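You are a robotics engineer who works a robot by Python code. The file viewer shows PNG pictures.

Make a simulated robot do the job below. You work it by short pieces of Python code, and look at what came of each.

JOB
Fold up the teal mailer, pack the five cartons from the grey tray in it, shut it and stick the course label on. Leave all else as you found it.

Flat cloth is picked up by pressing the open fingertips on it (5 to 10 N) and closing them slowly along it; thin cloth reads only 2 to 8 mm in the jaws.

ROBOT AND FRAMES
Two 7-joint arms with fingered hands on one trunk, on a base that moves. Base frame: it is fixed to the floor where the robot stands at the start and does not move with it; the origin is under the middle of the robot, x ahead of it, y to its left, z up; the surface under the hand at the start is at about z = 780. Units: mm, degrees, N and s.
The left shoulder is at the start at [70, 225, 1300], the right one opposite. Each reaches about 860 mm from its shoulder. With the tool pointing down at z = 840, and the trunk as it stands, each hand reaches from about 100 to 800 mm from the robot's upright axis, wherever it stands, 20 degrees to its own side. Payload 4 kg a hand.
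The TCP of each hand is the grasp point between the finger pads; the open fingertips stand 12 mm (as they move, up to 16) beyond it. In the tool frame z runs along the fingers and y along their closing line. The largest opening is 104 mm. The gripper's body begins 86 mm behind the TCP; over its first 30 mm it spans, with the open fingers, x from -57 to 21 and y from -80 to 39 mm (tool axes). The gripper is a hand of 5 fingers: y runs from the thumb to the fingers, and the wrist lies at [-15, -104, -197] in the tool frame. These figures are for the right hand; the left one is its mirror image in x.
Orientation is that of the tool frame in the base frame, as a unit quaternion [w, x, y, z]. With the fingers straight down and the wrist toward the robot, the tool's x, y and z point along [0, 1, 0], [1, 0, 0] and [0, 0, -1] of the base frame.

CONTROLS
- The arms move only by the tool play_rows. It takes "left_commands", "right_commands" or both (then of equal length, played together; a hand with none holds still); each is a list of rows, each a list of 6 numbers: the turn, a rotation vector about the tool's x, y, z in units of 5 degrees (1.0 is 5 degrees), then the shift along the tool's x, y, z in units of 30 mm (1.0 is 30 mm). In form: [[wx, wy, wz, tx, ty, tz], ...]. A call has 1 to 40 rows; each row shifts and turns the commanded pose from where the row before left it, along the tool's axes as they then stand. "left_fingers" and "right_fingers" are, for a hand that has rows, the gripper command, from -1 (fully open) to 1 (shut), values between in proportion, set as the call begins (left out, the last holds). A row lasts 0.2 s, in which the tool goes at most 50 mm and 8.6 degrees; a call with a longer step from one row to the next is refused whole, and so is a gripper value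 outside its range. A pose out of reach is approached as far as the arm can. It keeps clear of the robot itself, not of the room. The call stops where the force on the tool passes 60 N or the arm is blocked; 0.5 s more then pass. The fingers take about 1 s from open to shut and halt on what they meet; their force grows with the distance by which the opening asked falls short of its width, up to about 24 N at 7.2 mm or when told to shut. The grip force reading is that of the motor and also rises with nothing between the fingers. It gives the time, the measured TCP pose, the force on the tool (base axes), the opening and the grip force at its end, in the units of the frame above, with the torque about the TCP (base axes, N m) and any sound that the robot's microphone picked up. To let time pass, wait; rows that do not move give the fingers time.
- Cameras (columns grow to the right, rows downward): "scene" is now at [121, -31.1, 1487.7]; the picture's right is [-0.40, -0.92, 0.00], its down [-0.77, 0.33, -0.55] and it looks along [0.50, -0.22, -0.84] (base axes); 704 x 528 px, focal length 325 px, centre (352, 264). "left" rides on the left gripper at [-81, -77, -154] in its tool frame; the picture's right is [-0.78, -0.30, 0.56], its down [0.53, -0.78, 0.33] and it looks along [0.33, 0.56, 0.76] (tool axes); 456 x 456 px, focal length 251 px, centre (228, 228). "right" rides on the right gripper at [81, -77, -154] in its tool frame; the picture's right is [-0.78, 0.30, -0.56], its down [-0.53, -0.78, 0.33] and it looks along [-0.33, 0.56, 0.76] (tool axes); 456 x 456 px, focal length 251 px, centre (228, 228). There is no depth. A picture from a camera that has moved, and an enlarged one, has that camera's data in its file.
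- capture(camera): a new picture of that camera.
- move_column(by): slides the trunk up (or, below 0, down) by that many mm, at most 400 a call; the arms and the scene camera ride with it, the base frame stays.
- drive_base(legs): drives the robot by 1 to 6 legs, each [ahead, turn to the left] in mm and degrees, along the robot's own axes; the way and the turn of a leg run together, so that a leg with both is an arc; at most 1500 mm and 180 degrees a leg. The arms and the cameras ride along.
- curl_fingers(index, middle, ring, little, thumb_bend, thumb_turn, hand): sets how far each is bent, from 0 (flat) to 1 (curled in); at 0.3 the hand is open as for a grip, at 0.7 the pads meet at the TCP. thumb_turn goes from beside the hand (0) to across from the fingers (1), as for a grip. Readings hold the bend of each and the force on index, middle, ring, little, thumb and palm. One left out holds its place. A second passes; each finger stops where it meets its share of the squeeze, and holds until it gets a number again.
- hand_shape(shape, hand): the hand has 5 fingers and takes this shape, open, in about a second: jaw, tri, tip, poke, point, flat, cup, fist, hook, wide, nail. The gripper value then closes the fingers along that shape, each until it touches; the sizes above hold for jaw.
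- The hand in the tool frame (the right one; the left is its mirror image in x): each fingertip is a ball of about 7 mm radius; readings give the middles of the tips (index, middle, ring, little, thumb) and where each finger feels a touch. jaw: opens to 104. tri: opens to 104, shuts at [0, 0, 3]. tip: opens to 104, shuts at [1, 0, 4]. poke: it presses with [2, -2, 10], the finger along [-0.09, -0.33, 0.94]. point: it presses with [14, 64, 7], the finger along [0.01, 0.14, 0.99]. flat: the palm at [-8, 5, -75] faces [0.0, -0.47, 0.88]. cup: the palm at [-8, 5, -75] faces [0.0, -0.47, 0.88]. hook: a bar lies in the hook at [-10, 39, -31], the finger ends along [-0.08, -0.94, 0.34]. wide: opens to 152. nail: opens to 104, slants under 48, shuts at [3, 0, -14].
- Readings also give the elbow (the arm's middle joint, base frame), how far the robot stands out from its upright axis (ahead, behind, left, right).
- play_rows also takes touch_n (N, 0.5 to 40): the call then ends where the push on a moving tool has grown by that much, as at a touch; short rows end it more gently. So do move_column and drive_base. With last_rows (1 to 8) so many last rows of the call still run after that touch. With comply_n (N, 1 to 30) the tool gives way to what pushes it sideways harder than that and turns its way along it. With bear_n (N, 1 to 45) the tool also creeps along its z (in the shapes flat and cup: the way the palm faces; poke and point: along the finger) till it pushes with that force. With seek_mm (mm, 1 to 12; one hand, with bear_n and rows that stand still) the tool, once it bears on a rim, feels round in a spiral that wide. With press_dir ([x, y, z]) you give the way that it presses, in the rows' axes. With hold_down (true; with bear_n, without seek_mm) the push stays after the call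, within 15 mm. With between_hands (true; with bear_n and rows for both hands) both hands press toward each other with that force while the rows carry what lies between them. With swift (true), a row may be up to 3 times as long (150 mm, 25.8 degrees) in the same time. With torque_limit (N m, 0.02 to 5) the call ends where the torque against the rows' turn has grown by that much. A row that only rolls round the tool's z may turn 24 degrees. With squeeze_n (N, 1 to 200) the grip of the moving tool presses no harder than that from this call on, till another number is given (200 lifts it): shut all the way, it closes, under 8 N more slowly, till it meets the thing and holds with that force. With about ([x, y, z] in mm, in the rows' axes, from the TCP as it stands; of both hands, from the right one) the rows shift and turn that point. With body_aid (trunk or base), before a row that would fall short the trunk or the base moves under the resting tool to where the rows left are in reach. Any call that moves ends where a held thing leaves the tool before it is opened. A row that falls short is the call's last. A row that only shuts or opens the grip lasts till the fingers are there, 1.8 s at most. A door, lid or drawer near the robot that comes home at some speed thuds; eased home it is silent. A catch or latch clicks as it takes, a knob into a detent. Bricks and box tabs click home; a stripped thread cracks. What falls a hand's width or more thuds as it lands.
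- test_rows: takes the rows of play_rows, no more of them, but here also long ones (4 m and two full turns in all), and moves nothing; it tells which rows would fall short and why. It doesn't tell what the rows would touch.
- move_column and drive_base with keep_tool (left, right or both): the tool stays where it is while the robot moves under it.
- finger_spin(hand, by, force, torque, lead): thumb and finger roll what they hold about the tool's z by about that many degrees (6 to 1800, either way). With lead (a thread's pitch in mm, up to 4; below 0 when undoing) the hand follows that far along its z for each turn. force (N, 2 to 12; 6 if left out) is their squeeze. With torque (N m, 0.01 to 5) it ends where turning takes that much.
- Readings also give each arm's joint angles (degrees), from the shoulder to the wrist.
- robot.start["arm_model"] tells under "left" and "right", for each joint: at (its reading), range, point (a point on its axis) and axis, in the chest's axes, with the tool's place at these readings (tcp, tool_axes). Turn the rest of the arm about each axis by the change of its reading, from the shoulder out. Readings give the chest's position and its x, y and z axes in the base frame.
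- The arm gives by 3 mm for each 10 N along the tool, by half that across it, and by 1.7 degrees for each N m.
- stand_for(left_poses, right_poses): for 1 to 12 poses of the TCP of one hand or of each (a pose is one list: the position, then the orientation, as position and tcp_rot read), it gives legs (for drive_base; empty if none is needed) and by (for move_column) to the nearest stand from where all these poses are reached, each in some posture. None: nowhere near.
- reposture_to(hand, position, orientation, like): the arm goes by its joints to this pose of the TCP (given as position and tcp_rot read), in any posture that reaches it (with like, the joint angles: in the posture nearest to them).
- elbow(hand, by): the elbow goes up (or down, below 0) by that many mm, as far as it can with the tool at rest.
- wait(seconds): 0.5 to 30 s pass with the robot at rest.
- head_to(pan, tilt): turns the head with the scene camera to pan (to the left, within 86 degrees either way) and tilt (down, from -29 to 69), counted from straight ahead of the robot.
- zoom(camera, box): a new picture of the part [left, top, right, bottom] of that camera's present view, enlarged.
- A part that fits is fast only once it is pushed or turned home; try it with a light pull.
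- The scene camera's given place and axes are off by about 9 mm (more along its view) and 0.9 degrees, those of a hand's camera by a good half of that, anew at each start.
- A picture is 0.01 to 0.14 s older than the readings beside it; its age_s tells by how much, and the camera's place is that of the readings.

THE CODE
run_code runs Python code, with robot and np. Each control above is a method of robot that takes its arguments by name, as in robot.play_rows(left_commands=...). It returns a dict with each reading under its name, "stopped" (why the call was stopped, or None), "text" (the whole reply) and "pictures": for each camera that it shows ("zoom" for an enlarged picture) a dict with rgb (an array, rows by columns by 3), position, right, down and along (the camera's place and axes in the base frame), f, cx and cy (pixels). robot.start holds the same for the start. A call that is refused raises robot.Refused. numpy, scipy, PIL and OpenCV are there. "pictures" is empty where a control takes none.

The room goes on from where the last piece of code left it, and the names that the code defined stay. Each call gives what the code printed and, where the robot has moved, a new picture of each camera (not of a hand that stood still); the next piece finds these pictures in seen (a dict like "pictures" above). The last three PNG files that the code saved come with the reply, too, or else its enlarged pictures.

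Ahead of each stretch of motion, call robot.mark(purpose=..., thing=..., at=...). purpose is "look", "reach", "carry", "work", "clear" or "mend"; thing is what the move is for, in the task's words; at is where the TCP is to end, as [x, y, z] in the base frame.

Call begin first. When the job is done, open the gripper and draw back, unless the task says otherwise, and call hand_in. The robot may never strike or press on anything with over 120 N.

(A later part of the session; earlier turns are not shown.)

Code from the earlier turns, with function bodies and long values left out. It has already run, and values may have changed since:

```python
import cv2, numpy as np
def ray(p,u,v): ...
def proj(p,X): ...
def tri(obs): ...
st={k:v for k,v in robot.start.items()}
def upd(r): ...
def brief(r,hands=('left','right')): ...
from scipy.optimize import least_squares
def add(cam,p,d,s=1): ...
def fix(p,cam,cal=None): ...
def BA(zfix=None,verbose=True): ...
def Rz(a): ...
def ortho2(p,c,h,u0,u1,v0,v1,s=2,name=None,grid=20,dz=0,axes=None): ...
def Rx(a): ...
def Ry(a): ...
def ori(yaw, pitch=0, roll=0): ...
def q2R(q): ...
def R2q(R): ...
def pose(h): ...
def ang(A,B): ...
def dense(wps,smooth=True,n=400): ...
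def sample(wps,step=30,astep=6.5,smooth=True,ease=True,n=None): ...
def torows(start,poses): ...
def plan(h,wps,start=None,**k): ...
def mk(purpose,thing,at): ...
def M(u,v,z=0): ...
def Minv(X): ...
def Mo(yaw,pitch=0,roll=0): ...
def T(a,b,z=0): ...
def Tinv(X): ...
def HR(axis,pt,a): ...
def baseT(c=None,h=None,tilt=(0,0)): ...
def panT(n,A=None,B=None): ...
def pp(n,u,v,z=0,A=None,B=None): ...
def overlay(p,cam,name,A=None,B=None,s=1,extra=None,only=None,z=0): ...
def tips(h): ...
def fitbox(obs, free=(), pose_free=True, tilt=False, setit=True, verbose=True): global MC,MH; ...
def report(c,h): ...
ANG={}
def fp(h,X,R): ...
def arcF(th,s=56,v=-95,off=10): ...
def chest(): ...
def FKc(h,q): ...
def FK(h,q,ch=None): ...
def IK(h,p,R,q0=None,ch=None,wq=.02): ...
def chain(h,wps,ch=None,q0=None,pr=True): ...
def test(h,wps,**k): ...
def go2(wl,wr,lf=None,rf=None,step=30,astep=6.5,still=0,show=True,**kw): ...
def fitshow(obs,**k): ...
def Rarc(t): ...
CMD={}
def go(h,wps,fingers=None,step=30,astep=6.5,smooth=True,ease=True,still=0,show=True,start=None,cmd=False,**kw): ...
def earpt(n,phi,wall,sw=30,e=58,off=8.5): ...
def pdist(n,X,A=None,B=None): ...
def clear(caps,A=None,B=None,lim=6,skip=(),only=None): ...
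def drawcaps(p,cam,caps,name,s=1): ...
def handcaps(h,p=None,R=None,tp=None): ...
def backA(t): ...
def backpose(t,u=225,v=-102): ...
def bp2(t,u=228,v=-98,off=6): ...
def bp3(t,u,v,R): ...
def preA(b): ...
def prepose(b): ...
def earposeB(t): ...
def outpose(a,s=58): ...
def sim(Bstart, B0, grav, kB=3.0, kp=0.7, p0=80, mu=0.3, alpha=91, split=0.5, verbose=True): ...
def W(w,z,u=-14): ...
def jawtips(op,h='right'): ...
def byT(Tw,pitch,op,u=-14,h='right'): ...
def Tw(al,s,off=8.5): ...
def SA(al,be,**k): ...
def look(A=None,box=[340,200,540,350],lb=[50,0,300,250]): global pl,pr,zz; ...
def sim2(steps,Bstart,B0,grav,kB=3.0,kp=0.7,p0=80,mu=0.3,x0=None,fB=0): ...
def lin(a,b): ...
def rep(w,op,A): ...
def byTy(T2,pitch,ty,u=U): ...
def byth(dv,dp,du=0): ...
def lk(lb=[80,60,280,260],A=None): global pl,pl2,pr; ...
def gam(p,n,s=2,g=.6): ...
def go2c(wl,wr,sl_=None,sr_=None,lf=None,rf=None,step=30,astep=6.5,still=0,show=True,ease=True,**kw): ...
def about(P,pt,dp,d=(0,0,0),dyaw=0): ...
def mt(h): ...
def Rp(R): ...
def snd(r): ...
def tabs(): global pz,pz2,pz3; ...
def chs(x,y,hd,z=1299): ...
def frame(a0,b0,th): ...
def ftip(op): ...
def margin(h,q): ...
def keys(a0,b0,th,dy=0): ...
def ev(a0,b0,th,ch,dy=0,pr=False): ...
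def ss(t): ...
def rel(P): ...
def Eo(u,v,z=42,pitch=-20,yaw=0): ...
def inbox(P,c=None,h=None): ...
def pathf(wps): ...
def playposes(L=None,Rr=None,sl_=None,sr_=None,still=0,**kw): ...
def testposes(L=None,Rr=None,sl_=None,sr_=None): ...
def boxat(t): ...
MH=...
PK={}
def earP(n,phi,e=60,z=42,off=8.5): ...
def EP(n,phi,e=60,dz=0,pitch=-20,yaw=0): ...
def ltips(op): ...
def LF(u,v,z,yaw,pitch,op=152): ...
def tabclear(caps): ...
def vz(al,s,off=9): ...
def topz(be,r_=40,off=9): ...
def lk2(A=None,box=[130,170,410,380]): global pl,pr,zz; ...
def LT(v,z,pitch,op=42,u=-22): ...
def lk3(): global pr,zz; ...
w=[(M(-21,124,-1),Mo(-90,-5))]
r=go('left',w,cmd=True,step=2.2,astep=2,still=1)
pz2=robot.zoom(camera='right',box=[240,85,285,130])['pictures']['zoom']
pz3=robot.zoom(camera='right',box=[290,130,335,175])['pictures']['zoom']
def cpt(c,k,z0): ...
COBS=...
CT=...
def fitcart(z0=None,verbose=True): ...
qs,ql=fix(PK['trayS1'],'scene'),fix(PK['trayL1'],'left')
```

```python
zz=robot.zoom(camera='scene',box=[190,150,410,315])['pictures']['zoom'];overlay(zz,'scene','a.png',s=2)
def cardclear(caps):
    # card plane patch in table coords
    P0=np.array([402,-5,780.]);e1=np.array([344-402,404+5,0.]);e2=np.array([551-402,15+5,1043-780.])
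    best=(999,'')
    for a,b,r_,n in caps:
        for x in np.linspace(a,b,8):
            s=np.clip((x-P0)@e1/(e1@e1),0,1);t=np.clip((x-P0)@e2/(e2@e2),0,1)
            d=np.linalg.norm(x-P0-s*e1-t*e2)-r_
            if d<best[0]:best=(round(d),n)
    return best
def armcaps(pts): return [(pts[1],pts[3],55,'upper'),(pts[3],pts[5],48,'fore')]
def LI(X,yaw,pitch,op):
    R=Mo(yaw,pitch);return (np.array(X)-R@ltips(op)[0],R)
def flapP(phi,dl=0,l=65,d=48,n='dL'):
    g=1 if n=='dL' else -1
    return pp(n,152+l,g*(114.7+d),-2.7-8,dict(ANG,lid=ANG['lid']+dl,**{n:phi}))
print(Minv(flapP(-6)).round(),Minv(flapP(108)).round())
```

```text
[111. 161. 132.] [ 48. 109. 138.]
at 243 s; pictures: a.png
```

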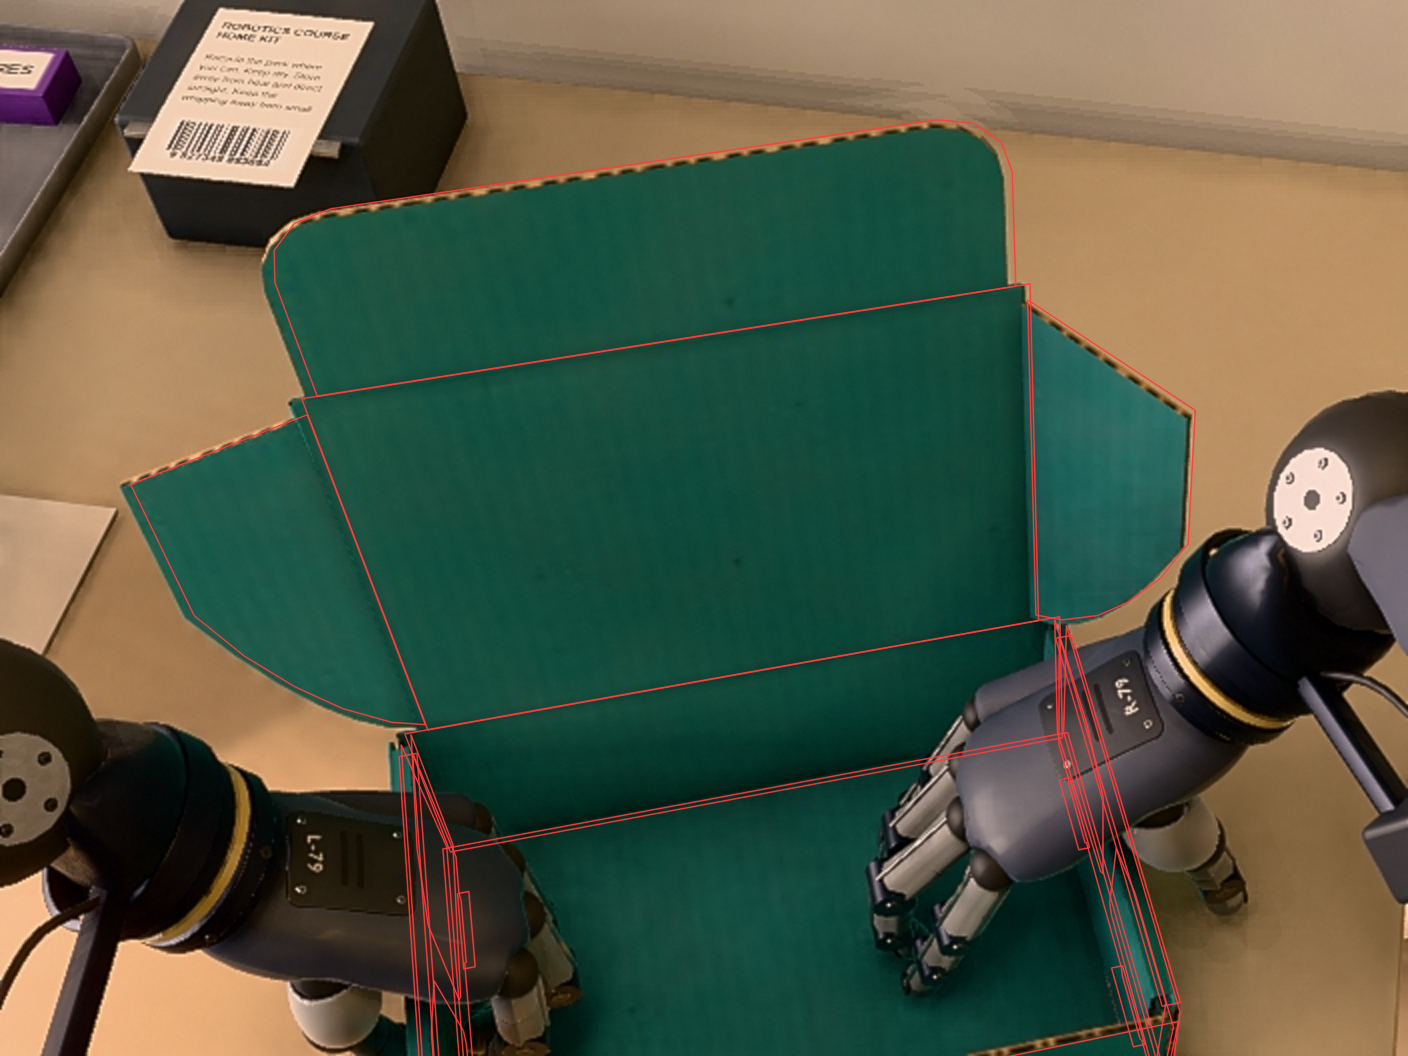

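```python
obs=[(zz,'scene',{'lidL':(290,401),'lidR':(1025,287),'Lflap1':(121,485),'Rflap1':(1191,414),'lid0L':(416,729),'Lflap2':(186,617),'Rflap2':(1186,547),('oL',83,197.3,-2.7):(388,745),'tuckL':(262,270)},2)]
fitshow(obs,free=['B','lid','dL','dR'])
op=60
wrel=[(M(-21,124,40),Mo(-90,0)),(M(-15,128,92),Mo(-87,8)),LI(M(25,165,112),-82,22,op),LI(M(85,212,128),-76,33,op),LI(M(116,200,132),-75,35,op)]
wfl=[LI(flapP(-14),-75,35,op)]+[LI(flapP(ph,dl),yw,35,op) for ph,dl,yw in((8,4,-75),(30,5,-74),(55,4,-72),(80,2,-69),(106,0,-66))]
for w,ph,dl in zip(wrel+wfl,[-6]*6+[8,30,55,80,106],[0]*6+[4,5,4,2,0]):
    c=handcaps('left',*w,tp=ltips(op));print(ph,clear(c,dict(ANG,dL=ph,lid=ANG['lid']+dl),lim=6),cardclear(c),end='; ')
def tuckP(ta,p,dl=0,v=45,r_=50):
    return (pp('tuck',311.5+r_,v,-1.35,dict(ANG,lid=ANG['lid']+dl,tuck=ta))-Mo(0,p)@np.array([0,0,3.]),Mo(0,p))
t0=tuckP(0,12)
wt=[LI(M(22,160,175),-58,30,op),(M(15,130,275),Mo(-30,22)),(M(70,62,332),Mo(-5,14)),(t0[0]+np.array([0,0,32]),t0[1]),t0]
wt2=[tuckP(12,36,0),tuckP(28,50,-1),tuckP(50,62,-2),tuckP(75,72,-3),tuckP(101,84,-3)]
print()
for t in np.linspace(0,1,14):
    w=pathf([wfl[-1]]+wt)(t);print(clear(handcaps('left',*w,tp=ltips(op)),dict(ANG,dL=55 if t>.15 else 106),lim=6),end=';')
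print()
for w,ta in zip(wt2,(12,28,50,75,101)): print(clear(handcaps('left',*w,tp=ltips(3)),dict(ANG,dL=55,tuck=ta),lim=6),end=';')
print()
ch_=chain('left',wrel[1:]+wfl[::2]+wt+wt2);print([cardclear(armcaps(c[2])) for c in ch_])
test('left',wrel+wfl+wt+wt2,step=60,astep=15)
```

```text
c [ 458.8 -336.8] h 27.86 z/tilt [782.8  -0.   -0. ] {'B': np.float64(83.3), 'lid': np.float64(0.4), 'dL': np.float64(-3.8), 'dR': np.float64(38.9)}
{'lidL': (0.9, -2.4), 'tuckL': (1.3, 3.0)}
moved [-3.   3.7  0. ] -1.03
-6 {} (174, 'wrist'); -6 {} (178, 'wrist'); -6 {} (117, 'palm'); -6 {} (64, 'f3p'); -6 {} (41, 'palm'); -6 {'f0p-dL': -5, 'f0m-dL': -3, 'f0d-dL': 5} (47, 'palm'); 8 {'f0p-dL': -4, 'f0m-dL': -3, 'f0d-dL': 0} (67, 'palm'); 30 {'f0p-dL': 2, 'f0m-dL': 0, 'f0d-dL': 1} (86, 'palm'); 55 {'f0m-dL': 0, 'f0d-dL': 1} (107, 'palm'); 80 {'f0m-dL': 1, 'f0d-dL': 1, 'f1m-dL': 5, 'f1d-dL': 6} (126, 'palm'); 106 {'f0m-dL': 2, 'f0d-dL': 1, 'f1m-dL': -2, 'f1d-dL': -1} (140, 'palm'); 
{'f0m-dL': 2, 'f0d-dL': 1, 'f1m-dL': -2, 'f1d-dL': -1};{};{};{};{};{};{};{};{};{};{};{};{};{};
{'f0d-tuck': 0, 'f1d-tuck': 0, 'f2d-tuck': -2, 'f3d-tuck': -4, 'thumb-tuck': -2};{'f0d-tuck': 3, 'f1d-tuck': 3, 'f2d-tuck': 2, 'f3d-tuck': -2, 'thumb-tuck': -5};{'f0d-tuck': 5, 'f1d-tuck': 5, 'f2d-tuck': 5, 'f3d-tuck': 3, 'thumb-tuck': -6};{'f0d-tuck': 5, 'f1d-tuck': 5, 'f2d-tuck': 6, 'thumb-tuck': -5};{'f0d-tuck': 1, 'f1d-tuck': 1, 'f2d-tuck': 2, 'thumb-tuck': -1};
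q [ 34.  70. -67. 102. -70.  33. 115.] e 0.0 elb [  75.   -6. 1197.] wr [ 331. -111. 1056.]
q [ 13.  72. -46.  87. -32.  44.  76.] e 0.0 elb [  36.   -6. 1192.] wr [ 300.   -0. 1028.]
q [ 13.  66. -38.  67. -22.  58.  67.] e 0.0 elb [  47.  -19. 1160.] wr [ 298.   74. 1002.]
q [ 20.  61. -39.  61. -24.  61.  69.] e 0.0 elb [  73.  -28. 1143.] wr [326.  77. 998.]
q [ 21.  59. -41.  65. -26.  55.  71.] e 0.0 elb [  79.  -33. 1137.] wr [346.  42. 997.]
q [ 10.  65. -37.  78. -20.  48.  67.] e 0.0 elb [  39.  -21. 1155.] wr [ 305.   21. 1000.]
q [ -0.  67. -32.  91. -15.  34.  64.] e 0.0 elb [  14.  -18. 1163.] wr [ 280.  -30. 1003.]
q [-38.  74.   2. 111. -11.  16.  66.] e 0.0 elb [ -43.   -9. 1217.] wr [ 221.  -55. 1061.]
q [-44.  98.  16. 140.   4. -43.  90.] e 0.0 elb [  43.   11. 1324.] wr [ 241. -193. 1202.]
q [-51. 135.  40. 130.  43. -67. 113.] e 0.0 elb [ 206.  -70. 1442.] wr [ 349. -293. 1281.]
q [-57. 142.  42. 118.  47. -65. 114.] e 0.0 elb [ 242.  -93. 1434.] wr [ 403. -298. 1266.]
q [-62. 143.  41. 117.  42. -65. 117.] e 0.0 elb [ 255.  -95. 1416.] wr [ 403. -298. 1234.]
q [-65. 146.  33. 127.  14. -83. 138.] e 17.1 elb [ 273. -107. 1404.] wr [ 340. -310. 1179.]
q [-65. 146.  26. 130.   2. -89. 143.] e 44.8 elb [ 272. -105. 1403.] wr [ 313. -296. 1161.]
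q [-65. 146.  21. 132.  -8. -93. 145.] e 74.5 elb [ 271. -104. 1401.] wr [ 293. -282. 1148.]
q [-65. 146.  16. 133. -15. -95. 146.] e 104.6 elb [ 271. -103. 1401.] wr [ 280. -268. 1137.]
q [-65. 146.  11. 132. -23. -96. 147.] e 141.3 elb [ 270. -102. 1400.] wr [ 273. -249. 1126.]
[(182, 'fore'), (162, 'fore'), (142, 'fore'), (115, 'fore'), (102, 'fore'), (141, 'fore'), (171, 'fore'), (254, 'fore'), (357, 'fore'), (391, 'fore'), (364, 'fore'), (348, 'fore'), (357, 'fore'), (356, 'fore'), (354, 'fore'), (348, 'fore'), (335, 'fore')]
every row is in reach
at 245 s; pictures: scene
```

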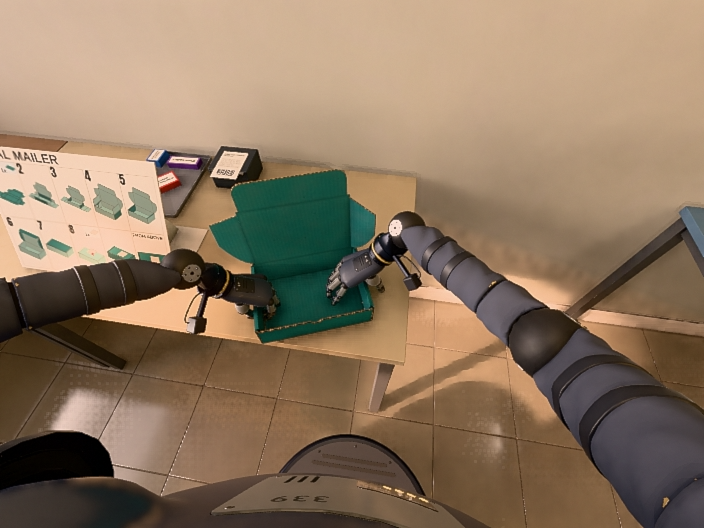

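```python
wrel=[(M(-21,122,40),Mo(-90,0)),(M(-15,126,92),Mo(-88,8)),LI(M(25,165,112),-85,18,op),LI(M(82,204,122),-83,25,op),LI(M(114,192,124),-83,26,op)]
wfl=[LI(flapP(-14,0,56,45),-83,27,op)]+[LI(flapP(ph,dl,l,d),yw,pt,op) for ph,dl,yw,l,d,pt in((8,4,-82,56,45,28),(30,5,-78,58,46,30),(55,4,-74,60,47,32),(80,2,-69,64,48,34),(104,0,-65,66,48,35))]
mn=99
for t in np.linspace(0,1,25):
    w=pathf(wrel+wfl[:1])(t);c=handcaps('left',*w,tp=ltips(op));mn=min(mn,cardclear(c)[0]);print(clear(c,lim=4),end='')
print(mn)
if mn>=22:
    mk('work','left dust flap of the teal mailer',wfl[-1][0])
    r=go('left',wrel+wfl[:1],cmd=True,step=26,astep=6,fingers=1-op/76);mt('left')
    if not r['stopped']: r=go('left',wfl[1:],cmd=True,step=13,astep=4);mt('left')
    zz=robot.zoom(camera='scene',box=[170,150,430,345])['pictures']['zoom'];overlay(zz,'scene','a.png',s=2,A=dict(ANG,dL=104))
```

```text
{}{}{}{}{}{}{}{}{}{}{}{}{}{}{}{}{}{}{}{}{}{}{}{'f0p-dL': 4}{'f0p-dL': -2, 'f0m-dL': 2}32
t 248.9 stopped: None
left p [ 477.5 -113.6  890.2] q [0.223, 0.928, 0.29, 0.069] F [-0.3, -0.3, 0.6] T [-0.01, 0.02, 0.0] w 59.4 ff [0.1, 0.0, 0.0, 0.0, 0.0, 0.1] J [33.2, 59.0, -52.4, 61.4, -34.2, 60.0, 76.0]
{'right_still pressing with': 27, 'right_touch': [None, [-8.7, 62.4, 12.1], None, None, None], "left joints allow a turn about the tool's z of": [360.0, -60.0]}
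 rows 14 err [ 4.3 -0.3 -1.3] 0.2
left [[119.7, 153.2, 121.2], [136.2, 155.1, 121.2], [151.6, 158.1, 124.1], [166.7, 164.0, 136.5], [118.0, 220.8, 86.9]]
t 251.7 stopped: None
left p [ 428.7 -187.5  903.9] q [0.27, 0.853, 0.426, 0.133] F [-2.5, 4.6, -1.7] T [-0.09, -0.02, 0.12] w 59.5 ff [2.2, 2.3, 0.1, 0.1, 0.0, 0.0] J [0.5, 68.8, -35.9, 96.5, -6.8, 24.8, 58.2]
{'left_touch': [[-9.5, 43.7, 9.3], [11.0, 54.4, -4.9], None, None, None], 'right_still pressing with': 27, 'right_touch': [None, [-7.8, 60.4, 11.5], None, None, None], "left joints allow a turn about the tool's z of": [240.0, -160.0]}
 rows 10 err [ 1.8  3.6 -0.4] 0.2
left [[51.4, 111.2, 140.2], [67.2, 122.4, 137.6], [80.9, 129.2, 142.4], [92.7, 141.1, 154.0], [31.6, 172.8, 96.3]]
at 252 s; pictures: scene, left, a.png
```

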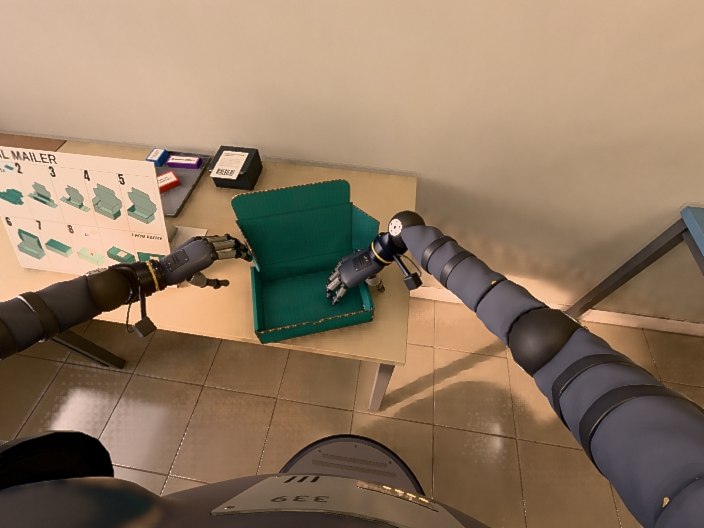

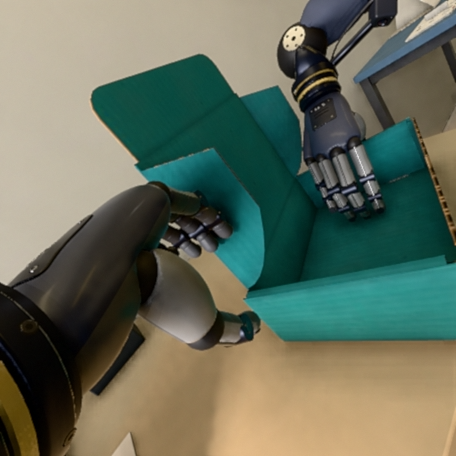

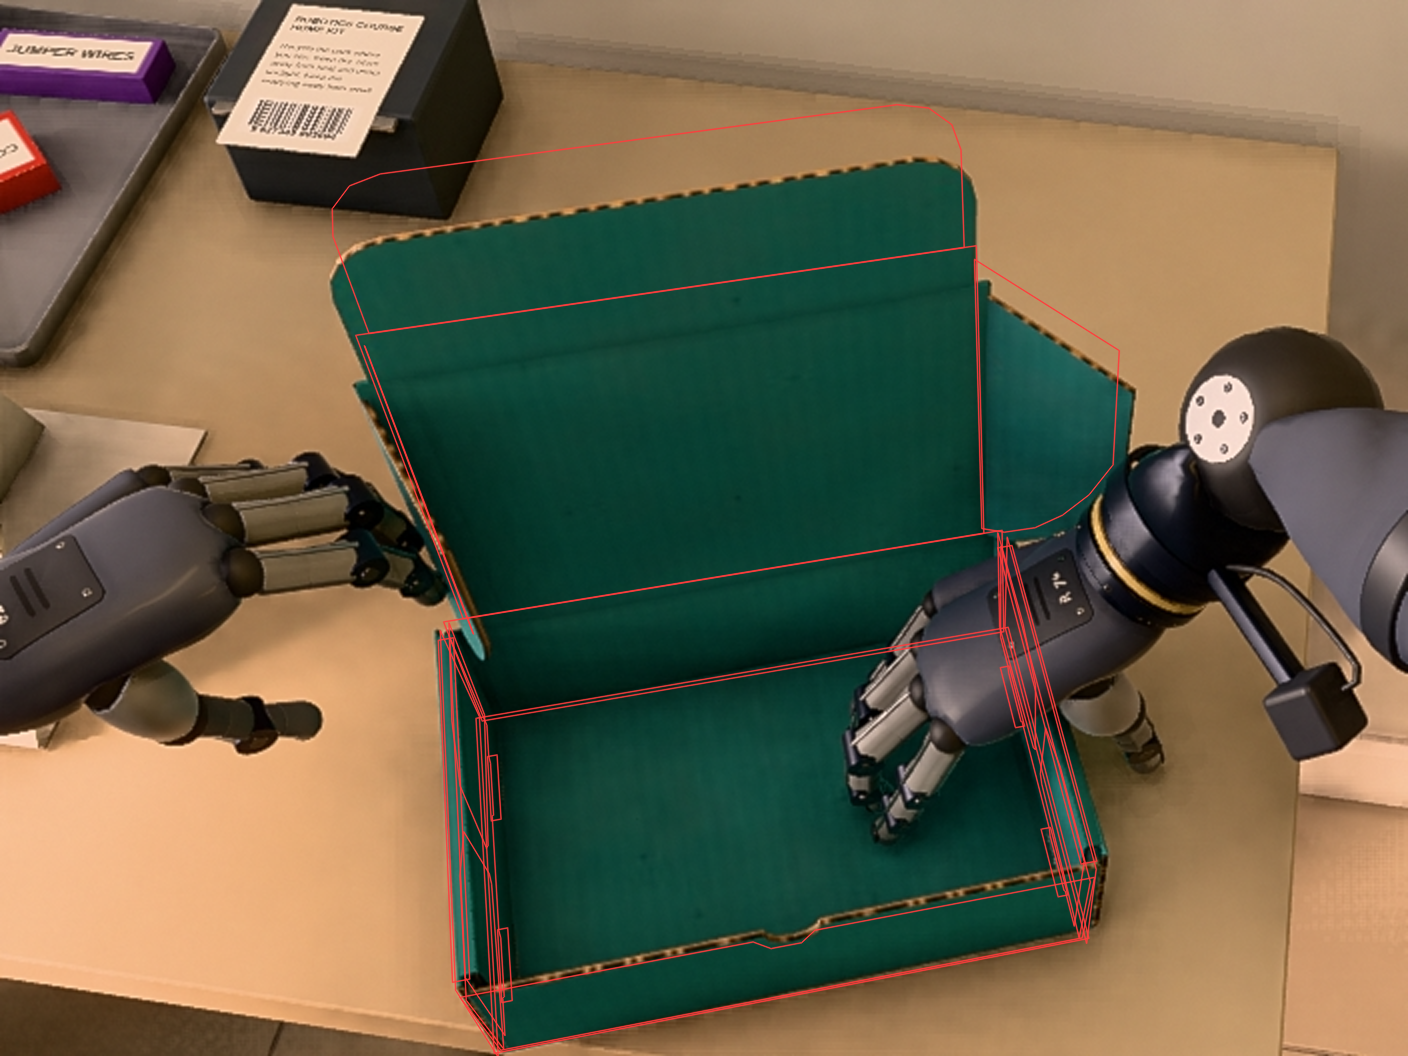

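```python
wt=[LI(M(38,160,165),-58,30,op),(M(45,150,262),Mo(-30,16)),(M(80,75,328),Mo(-7,12)),(M(104,45,324),Mo(0,12))]
for t in np.linspace(0,1,14):
    w=pathf([CMD['left']]+wt)(t);print(clear(handcaps('left',*w,tp=ltips(op)),dict(ANG,dL=55 if t>.15 else 106,lid=4),lim=8),end=';')
mk('reach','tuck of the teal mailer',wt[-1][0])
r=go('left',wt,cmd=True,step=30,astep=7);mt('left');print(st['left_elbow'])
zz=robot.zoom(camera='scene',box=[170,130,450,340])['pictures']['zoom'];overlay(zz,'scene','a.png',s=2,A=dict(ANG,dL=55))
pl=robot.capture(camera='left')['pictures']['left'];overlay(pl,'left','b.png',s=2,A=dict(ANG,dL=55))
```

```text
{'f0m-dL': 2, 'f0d-dL': 2, 'f1m-dL': -1, 'f1d-dL': 0, 'f2m-dL': 7};{};{'f0m-dL': 2, 'f0d-dL': 3, 'f1m-dL': 8};{'f0m-dL': 0, 'f0d-dL': 1};{'f0m-dL': 6, 'f0d-dL': -3};{'f0d-dL': 5};{};{};{};{};{};{};{};{};t 255.0 stopped: None
left p [ 536.2 -247.3 1106.6] q [0.053, 0.517, 0.85, 0.088] F [1.0, -0.2, -0.5] T [0.0, 0.01, 0.03] w 60.0 ff [0.0, 0.0, 0.1, 0.0, 0.0, 0.0] J [44.7, 35.8, -37.9, 119.5, 15.9, -103.7, 57.7]
{'right_still pressing with': 27, 'right_touch': [None, [-7.6, 62.4, 11.6], None, None, None], "left joints allow a turn about the tool's z of": [240.0, -20.0]}
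 rows 13 err [ 6.5  1.1 -0.2] 0.5
left [[146.6, 36.6, 327.4], [147.5, 54.4, 326.8], [147.7, 69.6, 331.1], [147.1, 85.2, 344.1], [73.7, 44.3, 312.5]]
[220.6, -105.7, 1115.9]
at 256 s; pictures: scene, left, a.png, b.png
```

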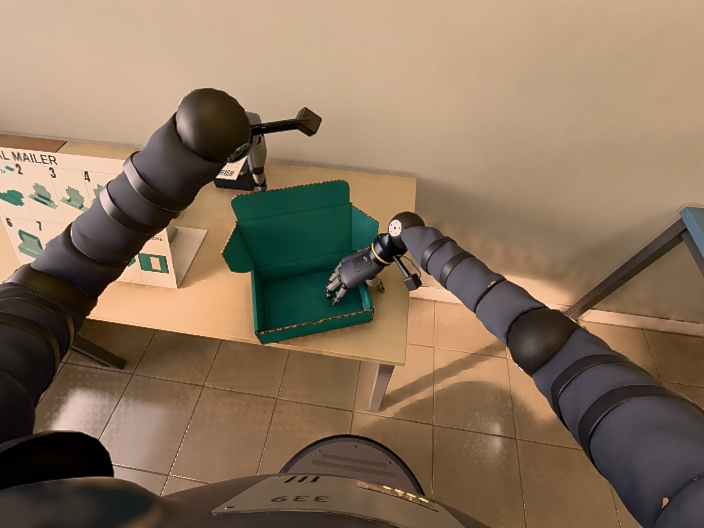

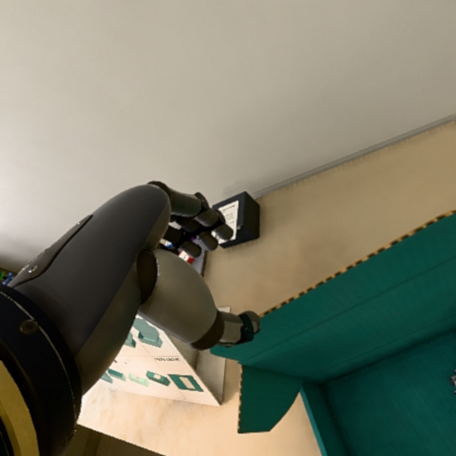

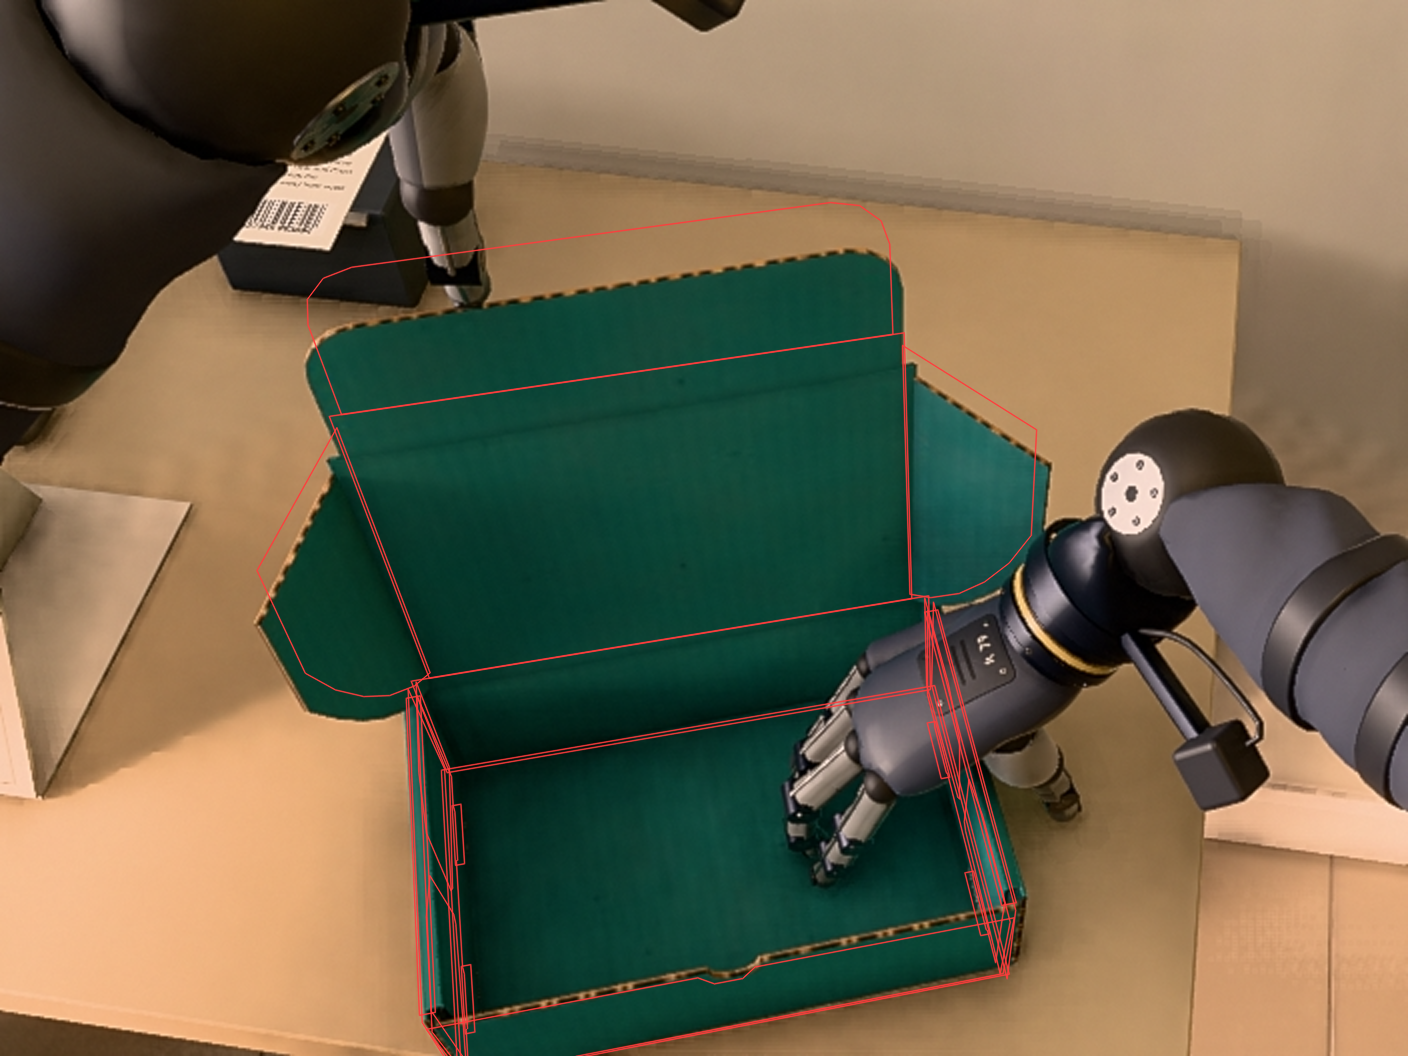

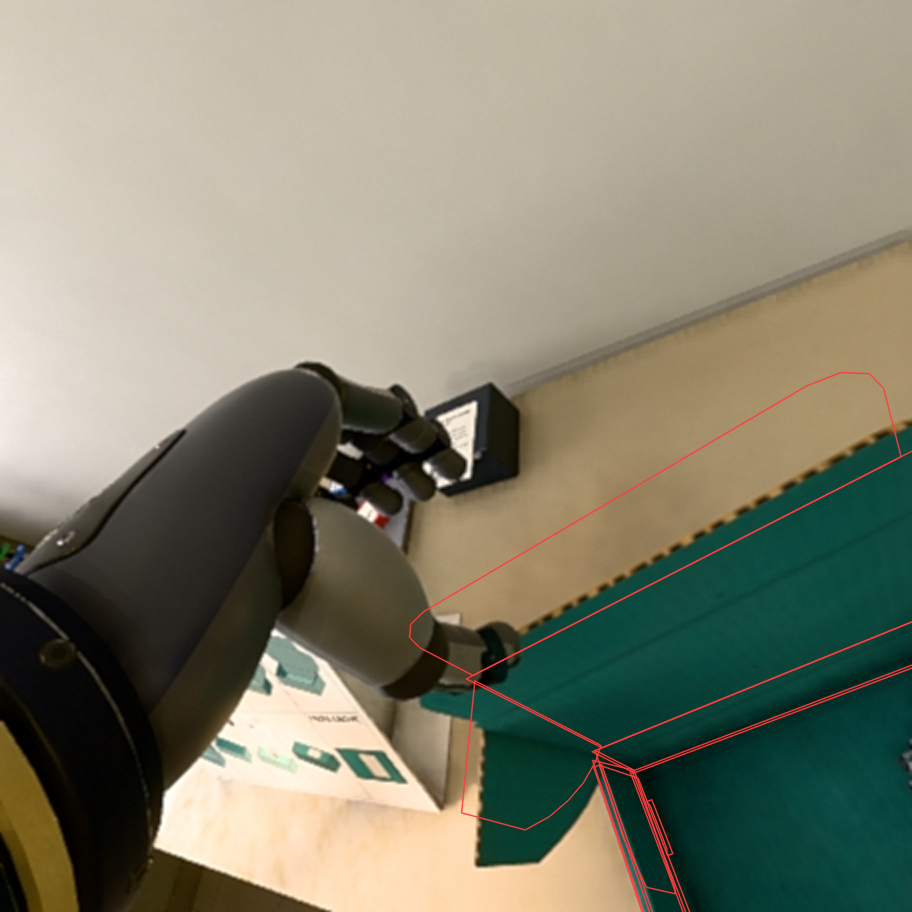

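```python
obs=[(zz,'scene',{'lidL':(329,459),'lidR':(916,364),'Lflap1':(256,622),'Rflap1':(1050,464),'Lflap2':(305,712),'notchL':(699,967),'notchR':(763,956),'FwallR':(1018,905),'FwallL':(430,1020),('oL',83,197.3,-2.7):(406,696),('oR',-83,-125.5,-2.7):(1019,962),('tuck',377,-88,-1.3):(862,251),('tuck',377,88,-1.3):(355,324)},2),
 (pl,'left',{'Lflap1':(476,866),'Lflap2':(540,861),'lidL':(470,727)},2)]
fitshow(obs,free=['B','F','lid','dL','dR','tuck'])
overlay(zz,'scene','a.png',s=2);overlay(pl,'left','b.png',s=2)
print(Minv(pp('tuck',377,45,-1.3)),Minv(pp('tuck',311.5,45,-1.3)),Minv(pp('lid',152,45,-1.3)));mt('left')
```

```text
c [ 460.7 -337.9] h 28.82 z/tilt [782.8   0.   -0. ] {'B': np.float64(89.7), 'F': np.float64(88.2), 'lid': np.float64(-0.1), 'dL': np.float64(53.2), 'dR': np.float64(38.1), 'tuck': np.float64(1.9)}
{'notchL': (2.2, 0.0), 'FwallL': (1.7, 1.0), "('oL', 83, 197.3, -2.7)": (-1.2, -1.9), "('oR', -83, -125.5, -2.7)": (-0.5, 3.2), "('tuck', 377, -88, -1.3)": (-6.9, -0.1), 'Lflap2': (-1.8, 0.8), 'lidL': (2.5, -0.4)}
moved [ 1.9 -1.1  0. ] 0.96
[ 81.1  45.  294.2] [ 82.8  45.  228.7] [81.8 45.  69.2]
left [[146.0, 36.0, 327.4], [147.2, 53.7, 326.8], [147.6, 68.9, 331.1], [147.4, 84.6, 344.1], [73.3, 44.9, 312.5]]
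at 256 s; pictures: a.png, b.png
```

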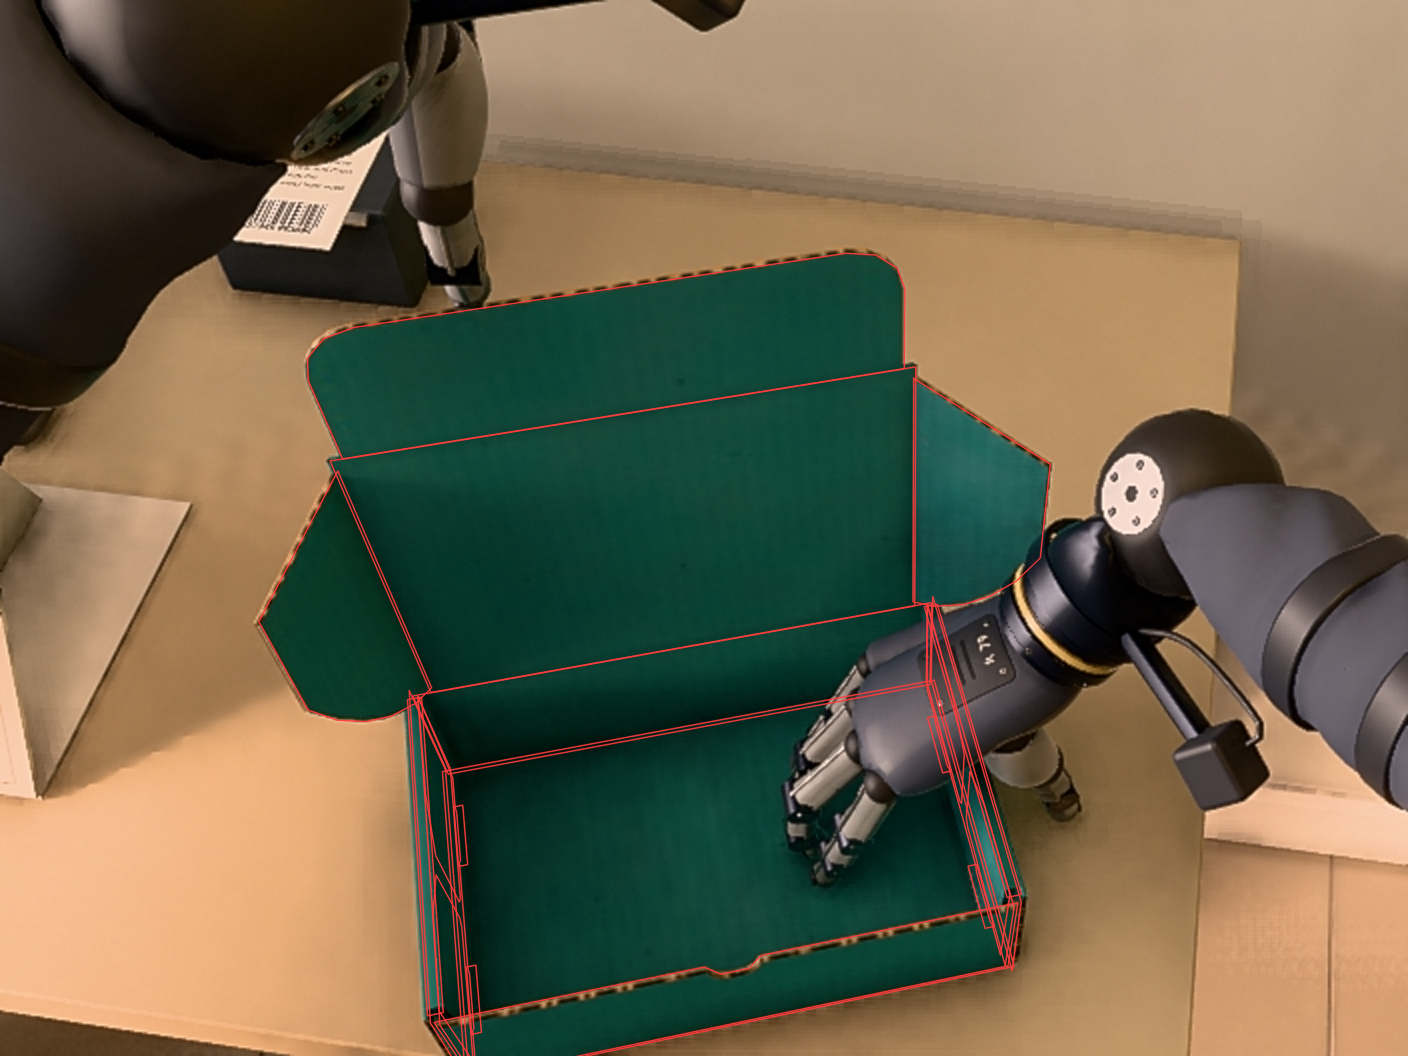

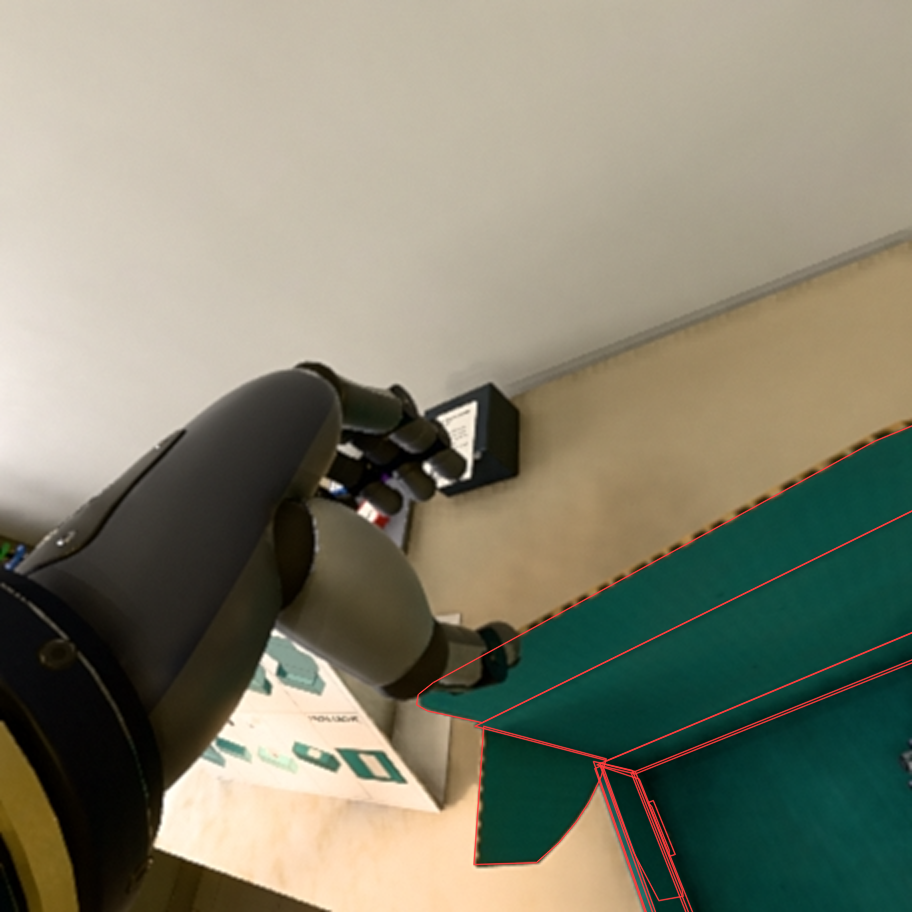

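```python
CMD['left']=pose('left')
t0=tuckP(2,12,0,r_=48)
mk('reach','tuck of the teal mailer',t0[0])
r=go('left',[(t0[0]+Rz(MH)@np.array([5,0,26]),t0[1]),t0],cmd=True,step=14,fingers=1-44/76);mt('left')
r=upd(robot.play_rows(left_commands=[[0.]*6],left_fingers=1));brief(r,('left',));mt('left')
wt2=[tuckP(12,34,-1,r_=48),tuckP(28,50,-2,r_=48),tuckP(50,61,-4,r_=48)]
if max(st['left_finger forces'])>8:
    mk('work','tuck of the teal mailer',tuckP(100,80,-6,r_=48)[0])
    r=go('left',wt2,cmd=True,step=7,astep=5.5);mt('left');print(st['left_elbow'])
A=dict(ANG,tuck=50,lid=-4)
zz=robot.zoom(camera='scene',box=[170,130,450,340])['pictures']['zoom'];overlay(zz,'scene','a.png',s=2,A=A)
pl=robot.capture(camera='left')['pictures']['left'];overlay(pl,'left','b.png',s=2,A=A)
```

```text
t 257.7 stopped: None
left p [ 507.5 -259.2 1062.6] q [0.051, 0.506, 0.857, 0.088] F [-0.4, 0.3, -0.1] T [0.0, -0.02, -0.02] w 44.1 ff [0.0, 0.1, 0.0, 0.0, 0.1, 0.0] J [38.2, 37.3, -41.3, 123.9, 10.8, -102.9, 63.4]
{'right_still pressing with': 27, 'right_touch': [None, [-7.8, 61.8, 11.2], None, None, None], "left joints allow a turn about the tool's z of": [250.0, -20.0]}
 rows 6 err [-2.4  0.2  0.2] 0.3
left [[108.5, 40.3, 281.7], [108.0, 58.0, 281.9], [107.4, 73.9, 285.9], [108.1, 89.0, 298.1], [50.1, 46.2, 270.8]]
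t 260.6 stopped: None
left p [ 507.5 -259.4 1062.3] q [0.051, 0.509, 0.855, 0.088] F [0.7, -0.4, -0.2] T [0.03, 0.09, -0.2] w 0.2 ff [10.7, 5.0, 2.8, 3.2, 22.2, 0.0] J [38.2, 37.4, -41.2, 123.9, 11.1, -102.7, 63.1]
{'left_mean force': [-0.06, -0.03, 0.13], 'left_touch': [[-4.8, -2.4, 2.9], [10.4, -2.3, 2.7], [26.2, -1.8, -0.1], [43.5, -0.1, -12.1], [-0.1, -5.0, 3.0]], 'right_mean force': [-0.61, -3.44, 27.01], 'right_still pressing with': 27, 'right_touch': [None, [-7.7, 61.6, 10.6], None, None, None], "left joints allow a turn about the tool's z of": [250.0, -20.0]}
left [[81.9, 40.8, 275.6], [82.5, 57.9, 276.6], [82.2, 73.7, 279.7], [81.4, 88.9, 291.7], [69.5, 46.0, 275.2]]
t 263.3 stopped: None
left p [ 484.3 -273.2 1051.1] q [0.257, 0.442, 0.74, 0.437] F [-1.1, 0.3, 5.3] T [0.2, 0.37, -0.18] w 0.2 ff [11.9, 4.8, 4.0, 6.5, 25.1, 0.0] J [22.9, 41.4, -67.0, 122.6, -61.1, -89.6, 88.1]
{'left_touch': [[-5.1, -1.0, 2.2], [10.6, -2.0, 2.2], [27.8, -1.1, -0.5], [43.4, 2.8, -12.3], [0.0, -4.7, 3.6]], 'right_still pressing with': 27, 'right_touch': [None, [-8.5, 62.6, 11.4], None, None, None], "left joints allow a turn about the tool's z of": [300.0, -110.0]}
 rows 11 err [-4.7 -2.3  5. ] 0.5
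left [[57.3, 41.0, 269.1], [57.1, 56.7, 269.3], [54.4, 72.1, 271.7], [45.9, 89.1, 278.9], [48.7, 44.8, 259.8]]
[123.4, -94.9, 1063.1]
at 264 s; pictures: scene, left, a.png, b.png
```

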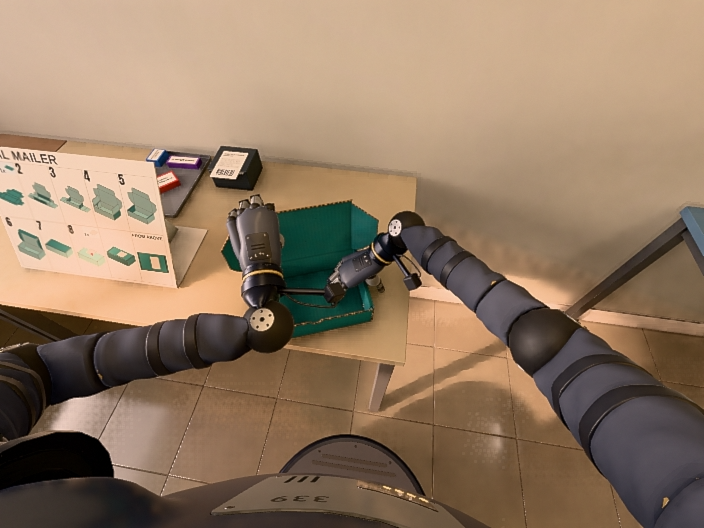

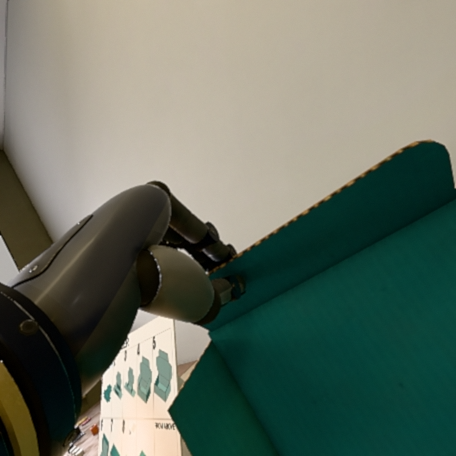

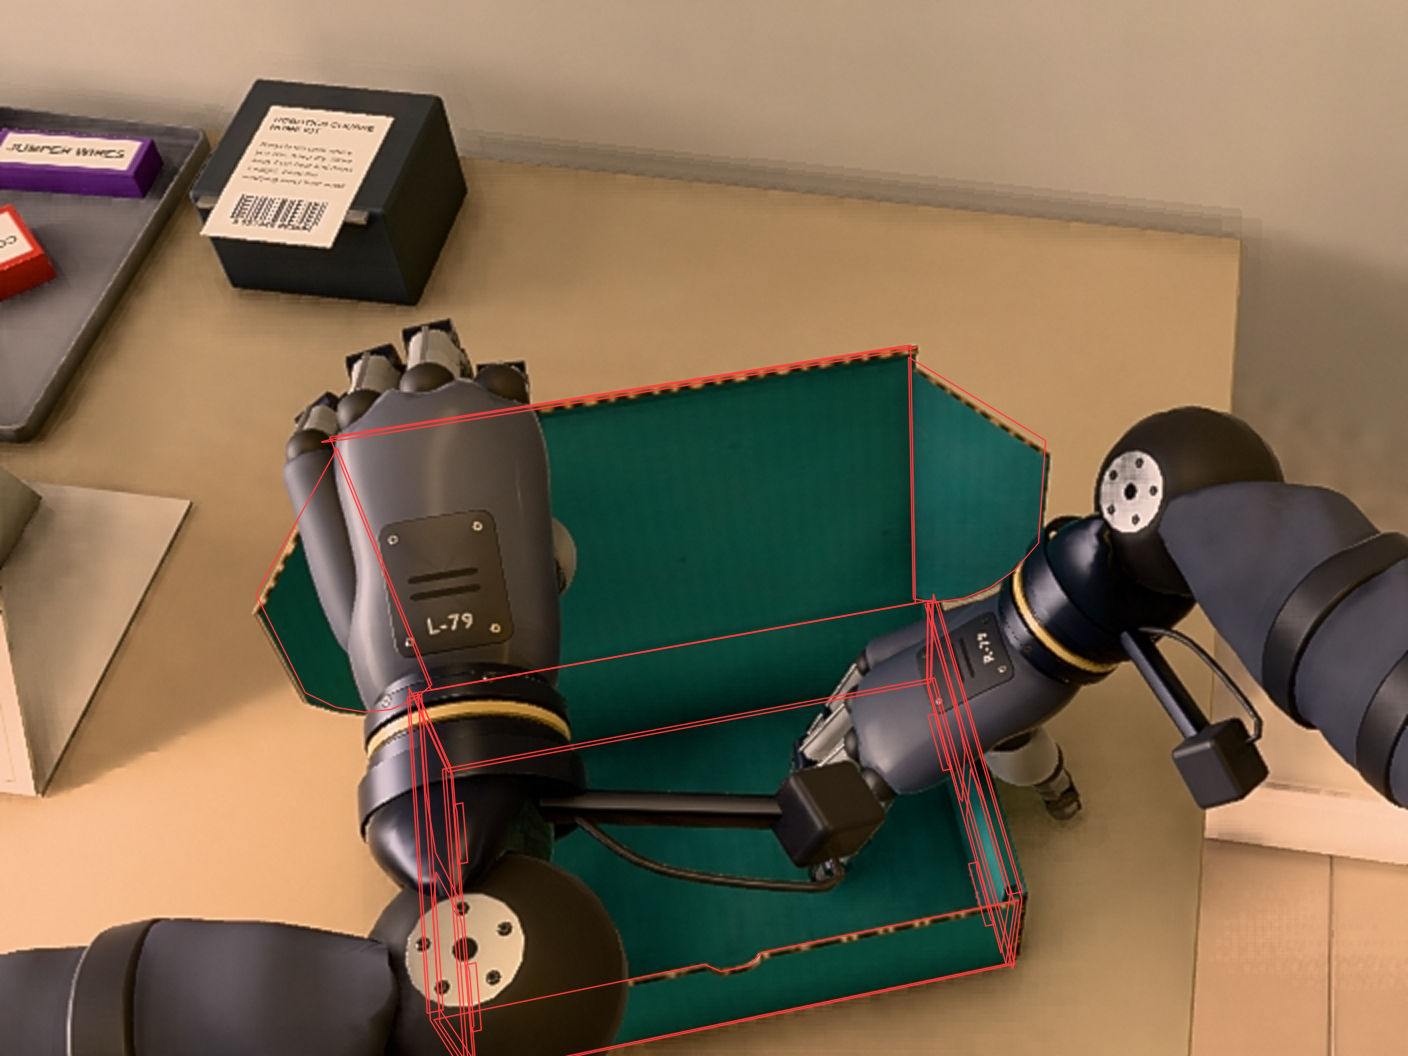

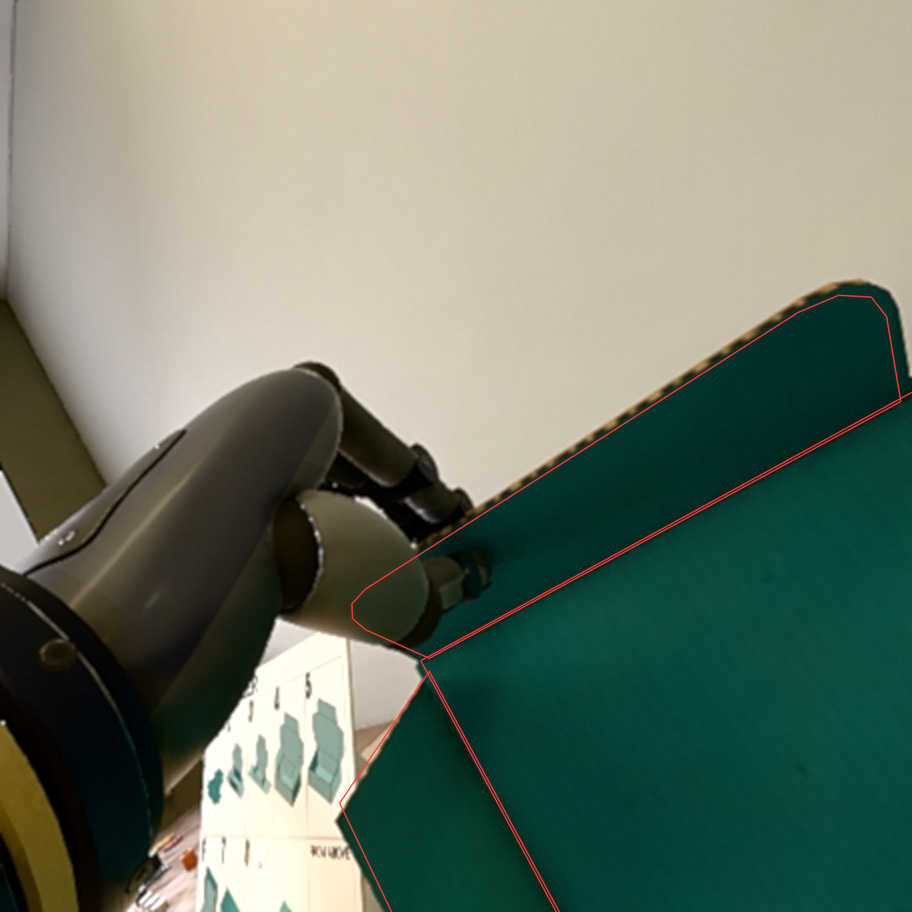

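```python
wt2=[tuckP(76,73,-5,r_=48),tuckP(105,84,-6,r_=48)]
r=go('left',wt2,cmd=True,step=8,astep=4.5);mt('left');print(st['left_elbow'])
A=dict(ANG,tuck=100,lid=-5)
zz=robot.zoom(camera='scene',box=[170,130,450,340])['pictures']['zoom'];overlay(zz,'scene','a.png',s=2,A=A)
pl=robot.capture(camera='left')['pictures']['left'];overlay(pl,'left','b.png',s=2,A=A)
```

```text
t 268.1 stopped: None
left p [ 477.5 -275.5 1008.9] q [0.342, 0.377, 0.636, 0.581] F [-3.5, 0.4, 6.7] T [0.22, -0.07, 0.0] w 0.2 ff [12.4, 7.5, 5.0, 0.9, 19.4, 0.0] J [20.0, 35.4, -73.8, 98.0, -91.0, -95.3, 108.3]
{'left_touch': [[-7.4, -1.5, 5.1], [9.6, -0.8, 5.0], [25.7, -0.4, 1.3], [41.8, -3.3, -11.5], [0.3, -3.8, 1.5]], 'right_still pressing with': 27, 'right_touch': [None, [-7.5, 62.3, 10.8], None, None, None], "left joints allow a turn about the tool's z of": [260.0, -100.0]}
 rows 8 err [-4.5 -0.7  5.2] 0.7
left [[49.2, 39.4, 229.7], [49.9, 56.1, 229.6], [45.6, 74.2, 229.1], [32.2, 88.9, 227.6], [45.3, 46.0, 217.0]]
[122.1, -128.9, 1039.6]
at 269 s; pictures: scene, left, a.png, b.png
```

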